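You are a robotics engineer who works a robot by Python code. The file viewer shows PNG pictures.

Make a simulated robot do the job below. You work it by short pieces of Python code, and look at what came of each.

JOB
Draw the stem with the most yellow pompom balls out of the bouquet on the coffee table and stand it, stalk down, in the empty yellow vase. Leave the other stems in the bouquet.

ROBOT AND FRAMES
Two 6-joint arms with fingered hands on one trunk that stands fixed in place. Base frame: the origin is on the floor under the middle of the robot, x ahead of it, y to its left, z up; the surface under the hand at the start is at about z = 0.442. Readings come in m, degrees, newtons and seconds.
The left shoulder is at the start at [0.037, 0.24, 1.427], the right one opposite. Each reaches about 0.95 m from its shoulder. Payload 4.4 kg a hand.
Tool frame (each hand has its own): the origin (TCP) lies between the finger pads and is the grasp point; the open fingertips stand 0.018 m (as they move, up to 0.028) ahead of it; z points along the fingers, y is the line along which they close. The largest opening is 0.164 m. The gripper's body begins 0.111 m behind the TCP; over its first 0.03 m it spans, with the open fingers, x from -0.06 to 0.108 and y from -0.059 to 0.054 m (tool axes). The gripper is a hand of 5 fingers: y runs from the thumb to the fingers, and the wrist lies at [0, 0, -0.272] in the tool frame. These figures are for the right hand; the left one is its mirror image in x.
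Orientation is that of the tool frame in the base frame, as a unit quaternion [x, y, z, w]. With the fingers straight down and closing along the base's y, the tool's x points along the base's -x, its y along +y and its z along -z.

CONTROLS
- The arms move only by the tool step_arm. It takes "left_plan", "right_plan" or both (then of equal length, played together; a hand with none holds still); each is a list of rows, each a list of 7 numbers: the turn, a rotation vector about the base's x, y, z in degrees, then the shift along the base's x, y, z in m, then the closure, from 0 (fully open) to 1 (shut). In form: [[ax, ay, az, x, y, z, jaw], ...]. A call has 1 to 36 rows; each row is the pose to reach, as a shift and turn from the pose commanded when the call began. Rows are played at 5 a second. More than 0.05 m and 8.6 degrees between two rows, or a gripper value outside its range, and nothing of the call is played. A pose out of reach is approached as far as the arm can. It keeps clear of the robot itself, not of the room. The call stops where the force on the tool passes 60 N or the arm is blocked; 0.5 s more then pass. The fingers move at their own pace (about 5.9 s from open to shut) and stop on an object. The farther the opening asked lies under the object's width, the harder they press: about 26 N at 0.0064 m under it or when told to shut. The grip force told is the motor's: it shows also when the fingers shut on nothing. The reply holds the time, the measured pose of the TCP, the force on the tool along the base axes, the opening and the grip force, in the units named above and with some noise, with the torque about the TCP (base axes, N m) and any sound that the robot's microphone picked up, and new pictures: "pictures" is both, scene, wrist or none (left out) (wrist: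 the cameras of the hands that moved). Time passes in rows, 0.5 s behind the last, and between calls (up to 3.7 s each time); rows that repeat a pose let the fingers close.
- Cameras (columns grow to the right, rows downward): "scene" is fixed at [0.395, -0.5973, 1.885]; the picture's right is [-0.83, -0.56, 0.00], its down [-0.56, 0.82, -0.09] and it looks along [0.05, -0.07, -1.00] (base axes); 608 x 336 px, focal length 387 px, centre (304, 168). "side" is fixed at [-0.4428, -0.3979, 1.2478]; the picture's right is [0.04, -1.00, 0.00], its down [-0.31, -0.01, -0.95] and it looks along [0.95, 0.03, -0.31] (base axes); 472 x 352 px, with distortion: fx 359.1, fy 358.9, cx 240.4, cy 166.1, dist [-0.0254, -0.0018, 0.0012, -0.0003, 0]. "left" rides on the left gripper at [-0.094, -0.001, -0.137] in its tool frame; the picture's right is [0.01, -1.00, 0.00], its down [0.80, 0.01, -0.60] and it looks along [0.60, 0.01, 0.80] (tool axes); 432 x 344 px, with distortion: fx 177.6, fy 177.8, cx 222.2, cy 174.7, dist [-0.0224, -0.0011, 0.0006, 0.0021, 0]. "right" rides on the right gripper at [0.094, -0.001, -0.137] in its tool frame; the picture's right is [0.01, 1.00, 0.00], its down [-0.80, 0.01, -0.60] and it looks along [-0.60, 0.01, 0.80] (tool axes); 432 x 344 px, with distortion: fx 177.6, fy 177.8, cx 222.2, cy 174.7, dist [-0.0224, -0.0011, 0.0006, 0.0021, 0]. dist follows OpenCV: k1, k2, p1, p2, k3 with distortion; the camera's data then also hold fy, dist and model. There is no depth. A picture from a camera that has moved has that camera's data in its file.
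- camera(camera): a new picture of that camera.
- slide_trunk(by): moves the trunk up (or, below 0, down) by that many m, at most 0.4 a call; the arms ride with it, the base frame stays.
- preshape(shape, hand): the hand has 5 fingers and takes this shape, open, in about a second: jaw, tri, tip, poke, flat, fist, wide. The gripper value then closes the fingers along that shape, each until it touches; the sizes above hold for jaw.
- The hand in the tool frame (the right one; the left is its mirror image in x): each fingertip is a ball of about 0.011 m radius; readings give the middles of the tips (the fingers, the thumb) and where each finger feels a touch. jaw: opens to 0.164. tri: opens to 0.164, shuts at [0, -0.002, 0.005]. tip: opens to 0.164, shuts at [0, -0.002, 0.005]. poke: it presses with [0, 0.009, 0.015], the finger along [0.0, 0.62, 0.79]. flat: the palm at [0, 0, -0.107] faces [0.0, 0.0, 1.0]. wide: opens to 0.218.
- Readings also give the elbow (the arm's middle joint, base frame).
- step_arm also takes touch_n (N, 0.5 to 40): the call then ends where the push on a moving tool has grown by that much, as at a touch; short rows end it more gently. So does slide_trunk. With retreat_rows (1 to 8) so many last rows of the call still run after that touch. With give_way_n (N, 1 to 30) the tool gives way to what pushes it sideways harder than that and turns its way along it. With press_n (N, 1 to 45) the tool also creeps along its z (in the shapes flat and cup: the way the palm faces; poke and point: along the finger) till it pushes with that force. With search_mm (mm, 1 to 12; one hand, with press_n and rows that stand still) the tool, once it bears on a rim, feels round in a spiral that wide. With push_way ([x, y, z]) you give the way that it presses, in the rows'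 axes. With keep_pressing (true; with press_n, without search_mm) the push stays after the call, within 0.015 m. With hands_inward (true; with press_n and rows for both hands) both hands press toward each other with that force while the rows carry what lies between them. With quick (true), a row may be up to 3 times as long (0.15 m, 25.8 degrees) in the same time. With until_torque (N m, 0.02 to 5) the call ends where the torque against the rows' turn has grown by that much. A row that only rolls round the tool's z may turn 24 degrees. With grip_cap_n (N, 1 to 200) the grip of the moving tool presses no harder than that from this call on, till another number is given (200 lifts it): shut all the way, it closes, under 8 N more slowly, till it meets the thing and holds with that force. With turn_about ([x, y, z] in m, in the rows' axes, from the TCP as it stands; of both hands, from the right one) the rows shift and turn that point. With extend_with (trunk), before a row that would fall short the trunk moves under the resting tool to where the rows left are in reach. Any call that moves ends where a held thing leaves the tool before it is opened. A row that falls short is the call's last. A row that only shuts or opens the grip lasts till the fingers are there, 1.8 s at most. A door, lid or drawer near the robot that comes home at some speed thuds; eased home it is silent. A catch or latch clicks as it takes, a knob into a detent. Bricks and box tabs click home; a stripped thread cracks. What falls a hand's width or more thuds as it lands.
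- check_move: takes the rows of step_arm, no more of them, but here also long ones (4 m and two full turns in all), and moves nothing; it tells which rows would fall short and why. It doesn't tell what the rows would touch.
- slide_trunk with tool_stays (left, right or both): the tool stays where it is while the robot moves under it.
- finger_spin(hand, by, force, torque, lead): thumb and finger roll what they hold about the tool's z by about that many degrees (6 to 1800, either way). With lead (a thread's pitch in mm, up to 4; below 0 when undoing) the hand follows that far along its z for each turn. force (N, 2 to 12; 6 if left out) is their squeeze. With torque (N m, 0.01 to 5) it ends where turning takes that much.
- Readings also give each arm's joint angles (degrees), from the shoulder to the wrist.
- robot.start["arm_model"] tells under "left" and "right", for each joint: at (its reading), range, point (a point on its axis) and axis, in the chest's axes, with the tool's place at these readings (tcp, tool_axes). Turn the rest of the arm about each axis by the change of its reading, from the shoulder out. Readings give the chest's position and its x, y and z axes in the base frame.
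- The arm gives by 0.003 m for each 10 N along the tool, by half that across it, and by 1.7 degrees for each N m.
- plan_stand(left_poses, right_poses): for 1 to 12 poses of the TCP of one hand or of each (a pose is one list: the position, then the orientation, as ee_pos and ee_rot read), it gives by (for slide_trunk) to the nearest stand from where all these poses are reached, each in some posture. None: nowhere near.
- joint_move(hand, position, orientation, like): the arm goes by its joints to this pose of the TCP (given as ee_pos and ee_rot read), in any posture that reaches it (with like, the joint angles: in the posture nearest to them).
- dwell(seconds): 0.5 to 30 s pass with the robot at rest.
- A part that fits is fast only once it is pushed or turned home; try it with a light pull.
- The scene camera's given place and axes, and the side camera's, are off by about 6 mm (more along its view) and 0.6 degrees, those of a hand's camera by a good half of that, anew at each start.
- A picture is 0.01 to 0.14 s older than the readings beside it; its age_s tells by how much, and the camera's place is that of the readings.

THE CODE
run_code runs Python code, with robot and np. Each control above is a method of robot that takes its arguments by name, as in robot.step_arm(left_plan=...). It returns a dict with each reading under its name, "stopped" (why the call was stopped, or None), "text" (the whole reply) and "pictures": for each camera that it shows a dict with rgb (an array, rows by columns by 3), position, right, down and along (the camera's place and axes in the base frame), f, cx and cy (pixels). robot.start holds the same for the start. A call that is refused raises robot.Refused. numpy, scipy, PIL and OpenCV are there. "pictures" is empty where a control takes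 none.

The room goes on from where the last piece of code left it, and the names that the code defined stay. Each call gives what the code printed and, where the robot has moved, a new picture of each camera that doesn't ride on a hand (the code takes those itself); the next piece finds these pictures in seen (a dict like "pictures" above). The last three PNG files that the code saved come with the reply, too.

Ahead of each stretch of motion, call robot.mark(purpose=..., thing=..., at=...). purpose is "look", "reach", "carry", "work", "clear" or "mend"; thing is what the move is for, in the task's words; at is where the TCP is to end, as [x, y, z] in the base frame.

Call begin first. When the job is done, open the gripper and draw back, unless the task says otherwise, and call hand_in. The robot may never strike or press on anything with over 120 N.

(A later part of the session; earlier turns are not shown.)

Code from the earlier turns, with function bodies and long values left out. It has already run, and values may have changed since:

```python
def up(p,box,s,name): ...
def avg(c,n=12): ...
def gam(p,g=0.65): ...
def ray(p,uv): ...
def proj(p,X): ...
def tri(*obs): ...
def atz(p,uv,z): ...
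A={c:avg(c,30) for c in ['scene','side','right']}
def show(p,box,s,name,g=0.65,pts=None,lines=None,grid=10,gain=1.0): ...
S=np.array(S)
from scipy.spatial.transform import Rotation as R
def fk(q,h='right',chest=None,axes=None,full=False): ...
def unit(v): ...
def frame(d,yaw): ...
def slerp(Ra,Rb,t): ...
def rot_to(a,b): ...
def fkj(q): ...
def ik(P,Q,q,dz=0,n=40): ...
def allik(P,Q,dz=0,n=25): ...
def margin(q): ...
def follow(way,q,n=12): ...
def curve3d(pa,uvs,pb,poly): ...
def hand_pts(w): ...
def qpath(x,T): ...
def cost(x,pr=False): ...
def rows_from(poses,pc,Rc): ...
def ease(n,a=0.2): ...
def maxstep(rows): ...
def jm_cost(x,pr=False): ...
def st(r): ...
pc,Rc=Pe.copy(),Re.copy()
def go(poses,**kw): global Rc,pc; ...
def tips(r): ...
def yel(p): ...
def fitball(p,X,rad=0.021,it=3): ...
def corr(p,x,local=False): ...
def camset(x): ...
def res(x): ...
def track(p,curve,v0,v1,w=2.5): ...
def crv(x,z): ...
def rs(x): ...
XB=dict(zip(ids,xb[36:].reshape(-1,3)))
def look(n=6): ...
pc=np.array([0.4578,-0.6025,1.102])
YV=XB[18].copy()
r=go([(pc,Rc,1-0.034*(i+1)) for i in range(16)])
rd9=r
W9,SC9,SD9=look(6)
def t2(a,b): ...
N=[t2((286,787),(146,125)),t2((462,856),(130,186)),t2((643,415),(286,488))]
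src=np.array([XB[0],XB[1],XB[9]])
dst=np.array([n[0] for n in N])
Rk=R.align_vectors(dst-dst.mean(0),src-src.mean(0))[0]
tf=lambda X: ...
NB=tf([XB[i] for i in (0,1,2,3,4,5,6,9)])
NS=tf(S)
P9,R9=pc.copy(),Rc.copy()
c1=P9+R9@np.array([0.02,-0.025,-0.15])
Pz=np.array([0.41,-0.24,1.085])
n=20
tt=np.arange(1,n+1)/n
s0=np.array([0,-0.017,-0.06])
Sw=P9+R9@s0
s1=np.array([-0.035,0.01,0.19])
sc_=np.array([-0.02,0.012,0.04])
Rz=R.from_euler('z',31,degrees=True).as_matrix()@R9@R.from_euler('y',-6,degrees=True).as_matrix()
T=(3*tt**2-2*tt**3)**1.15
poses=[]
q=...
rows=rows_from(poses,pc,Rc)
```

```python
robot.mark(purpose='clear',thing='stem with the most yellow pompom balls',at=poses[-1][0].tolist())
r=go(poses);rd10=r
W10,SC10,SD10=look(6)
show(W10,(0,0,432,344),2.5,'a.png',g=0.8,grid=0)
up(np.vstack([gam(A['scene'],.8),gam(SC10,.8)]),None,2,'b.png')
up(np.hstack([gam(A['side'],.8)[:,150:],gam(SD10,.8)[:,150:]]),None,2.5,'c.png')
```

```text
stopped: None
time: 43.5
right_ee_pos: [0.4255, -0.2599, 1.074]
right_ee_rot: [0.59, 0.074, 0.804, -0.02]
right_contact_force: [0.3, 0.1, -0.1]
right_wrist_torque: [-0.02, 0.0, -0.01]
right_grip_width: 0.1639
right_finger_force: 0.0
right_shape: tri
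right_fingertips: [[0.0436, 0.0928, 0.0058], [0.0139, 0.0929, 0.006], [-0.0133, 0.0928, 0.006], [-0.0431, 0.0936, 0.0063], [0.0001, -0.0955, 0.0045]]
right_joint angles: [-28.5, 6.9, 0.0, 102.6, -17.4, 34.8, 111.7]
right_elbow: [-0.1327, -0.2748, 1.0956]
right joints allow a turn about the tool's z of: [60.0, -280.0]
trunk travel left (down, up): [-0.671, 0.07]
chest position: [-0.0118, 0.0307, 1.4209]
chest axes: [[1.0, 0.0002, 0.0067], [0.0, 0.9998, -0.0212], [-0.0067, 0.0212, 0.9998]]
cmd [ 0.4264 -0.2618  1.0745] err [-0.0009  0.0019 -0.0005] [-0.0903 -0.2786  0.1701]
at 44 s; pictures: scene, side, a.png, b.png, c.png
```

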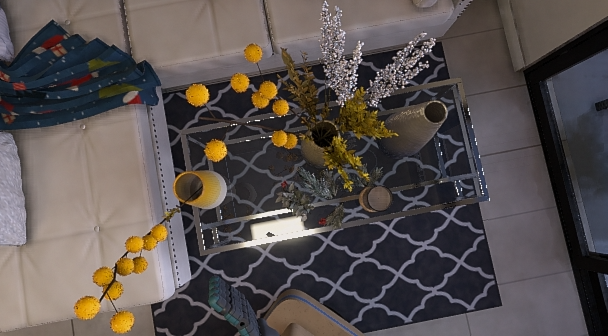

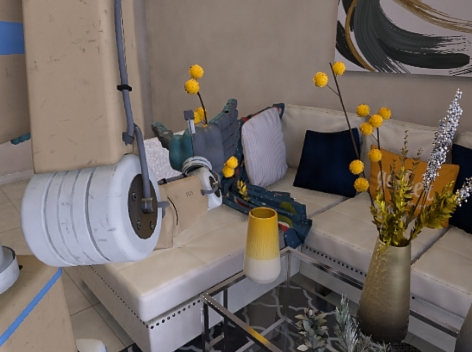

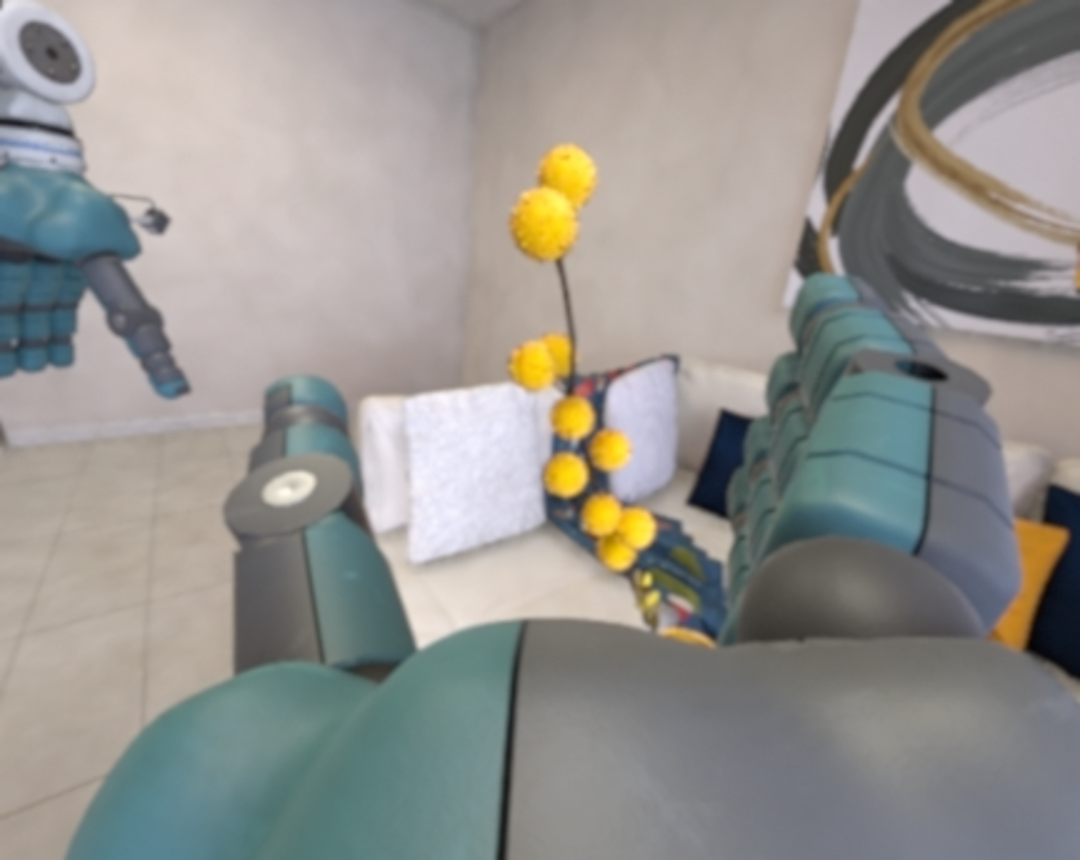

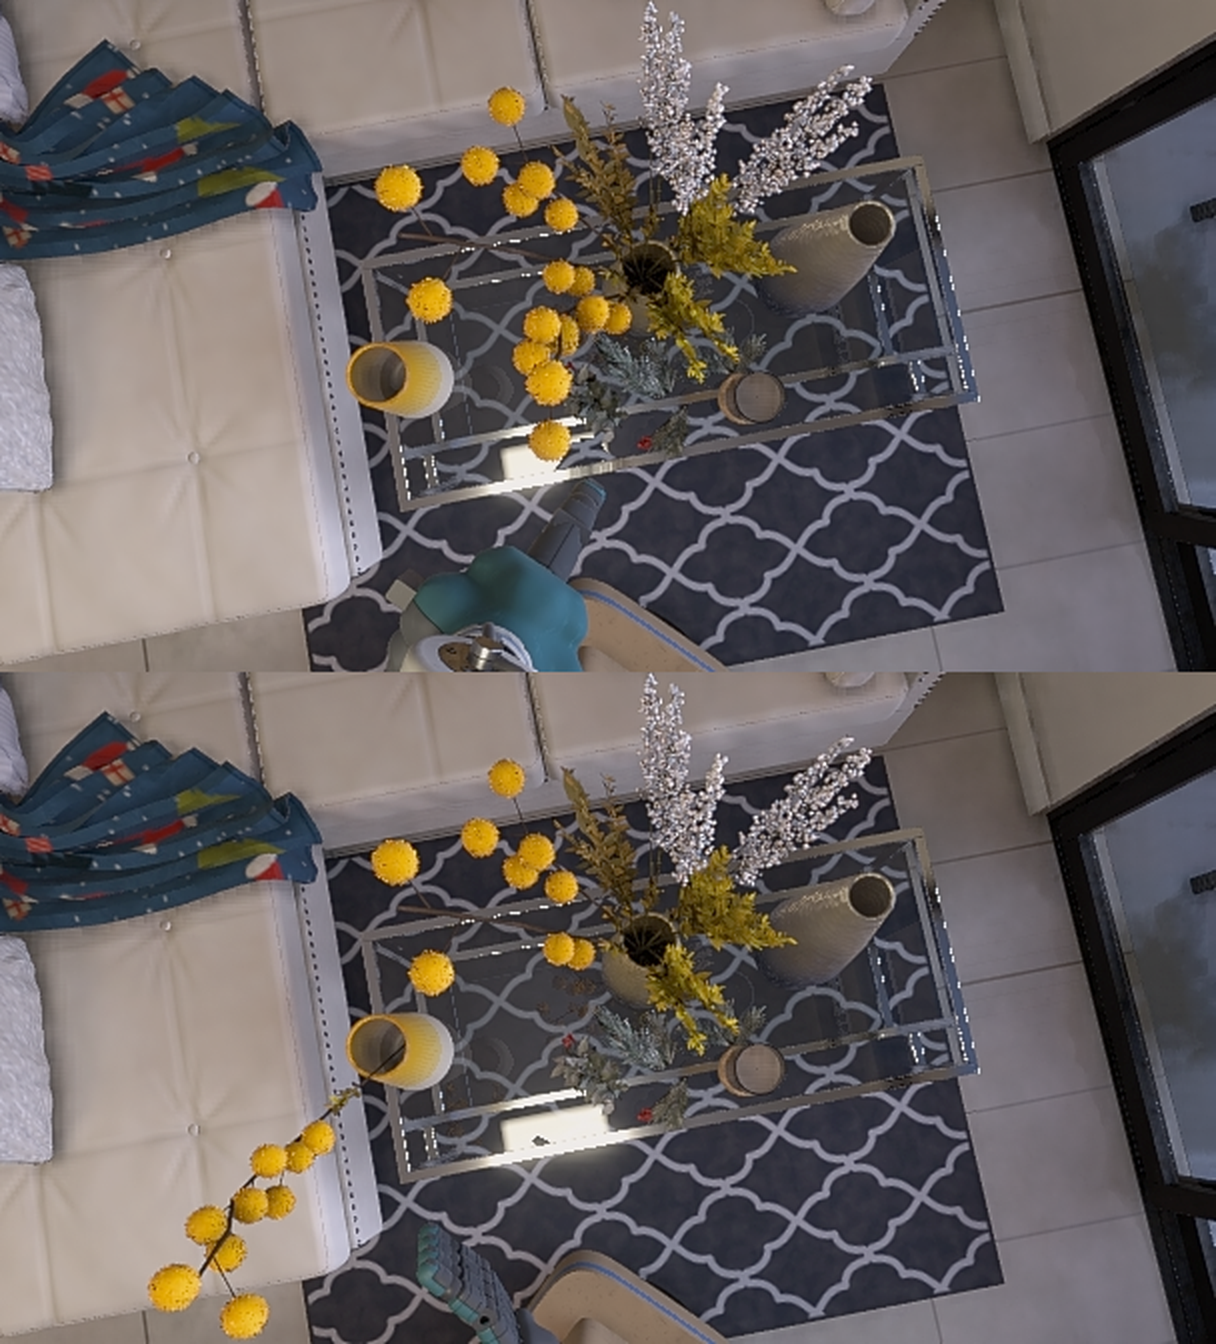

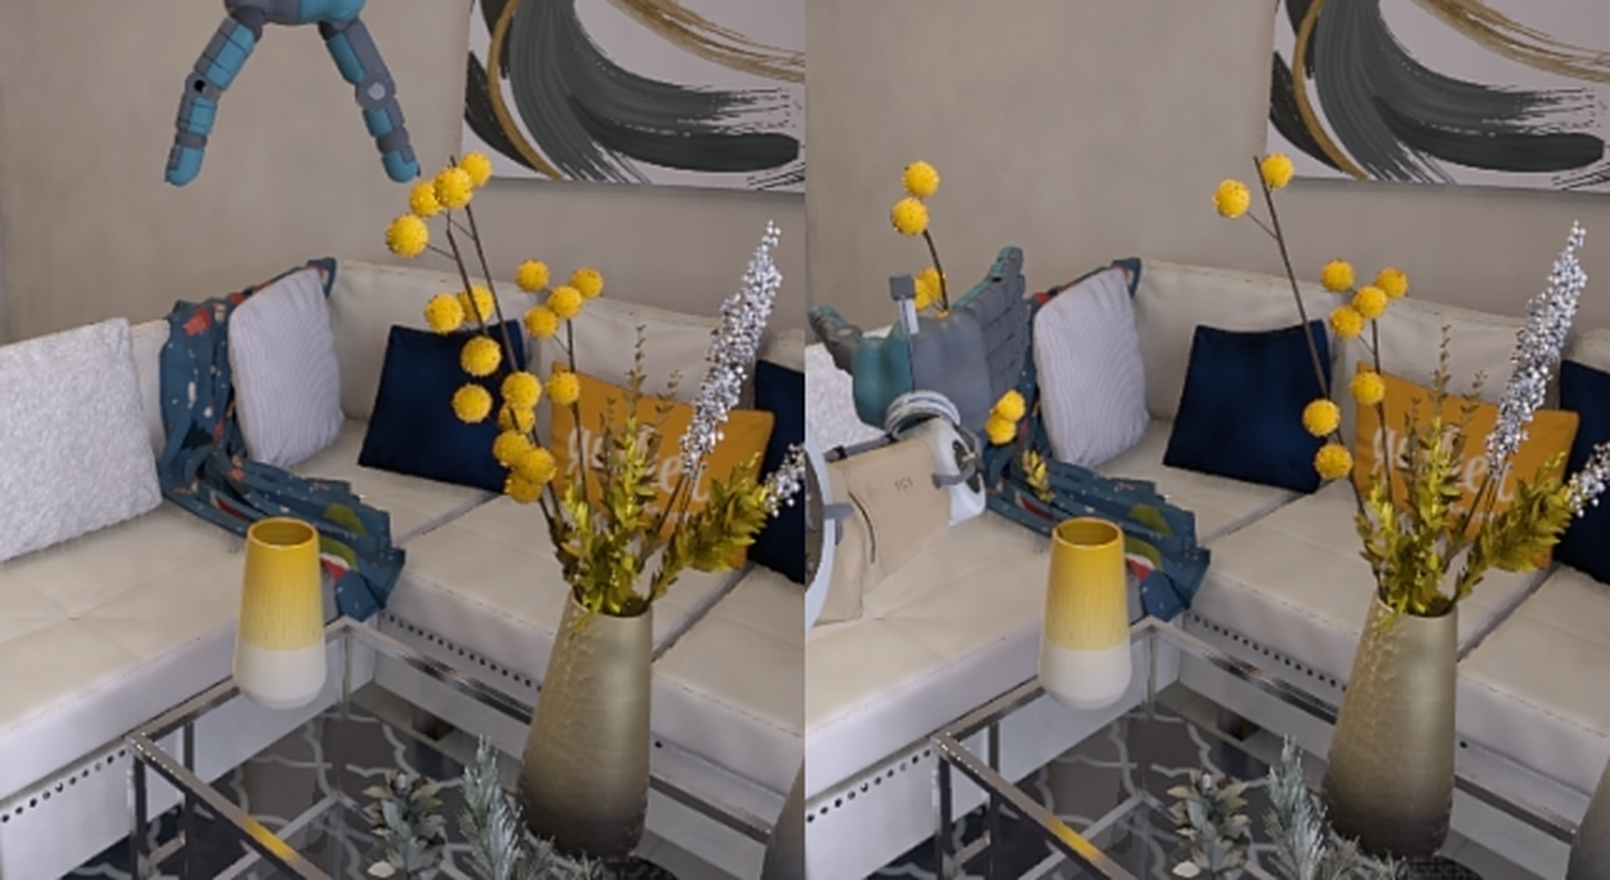

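Request:
hand_in()

```text
Handed in.
```

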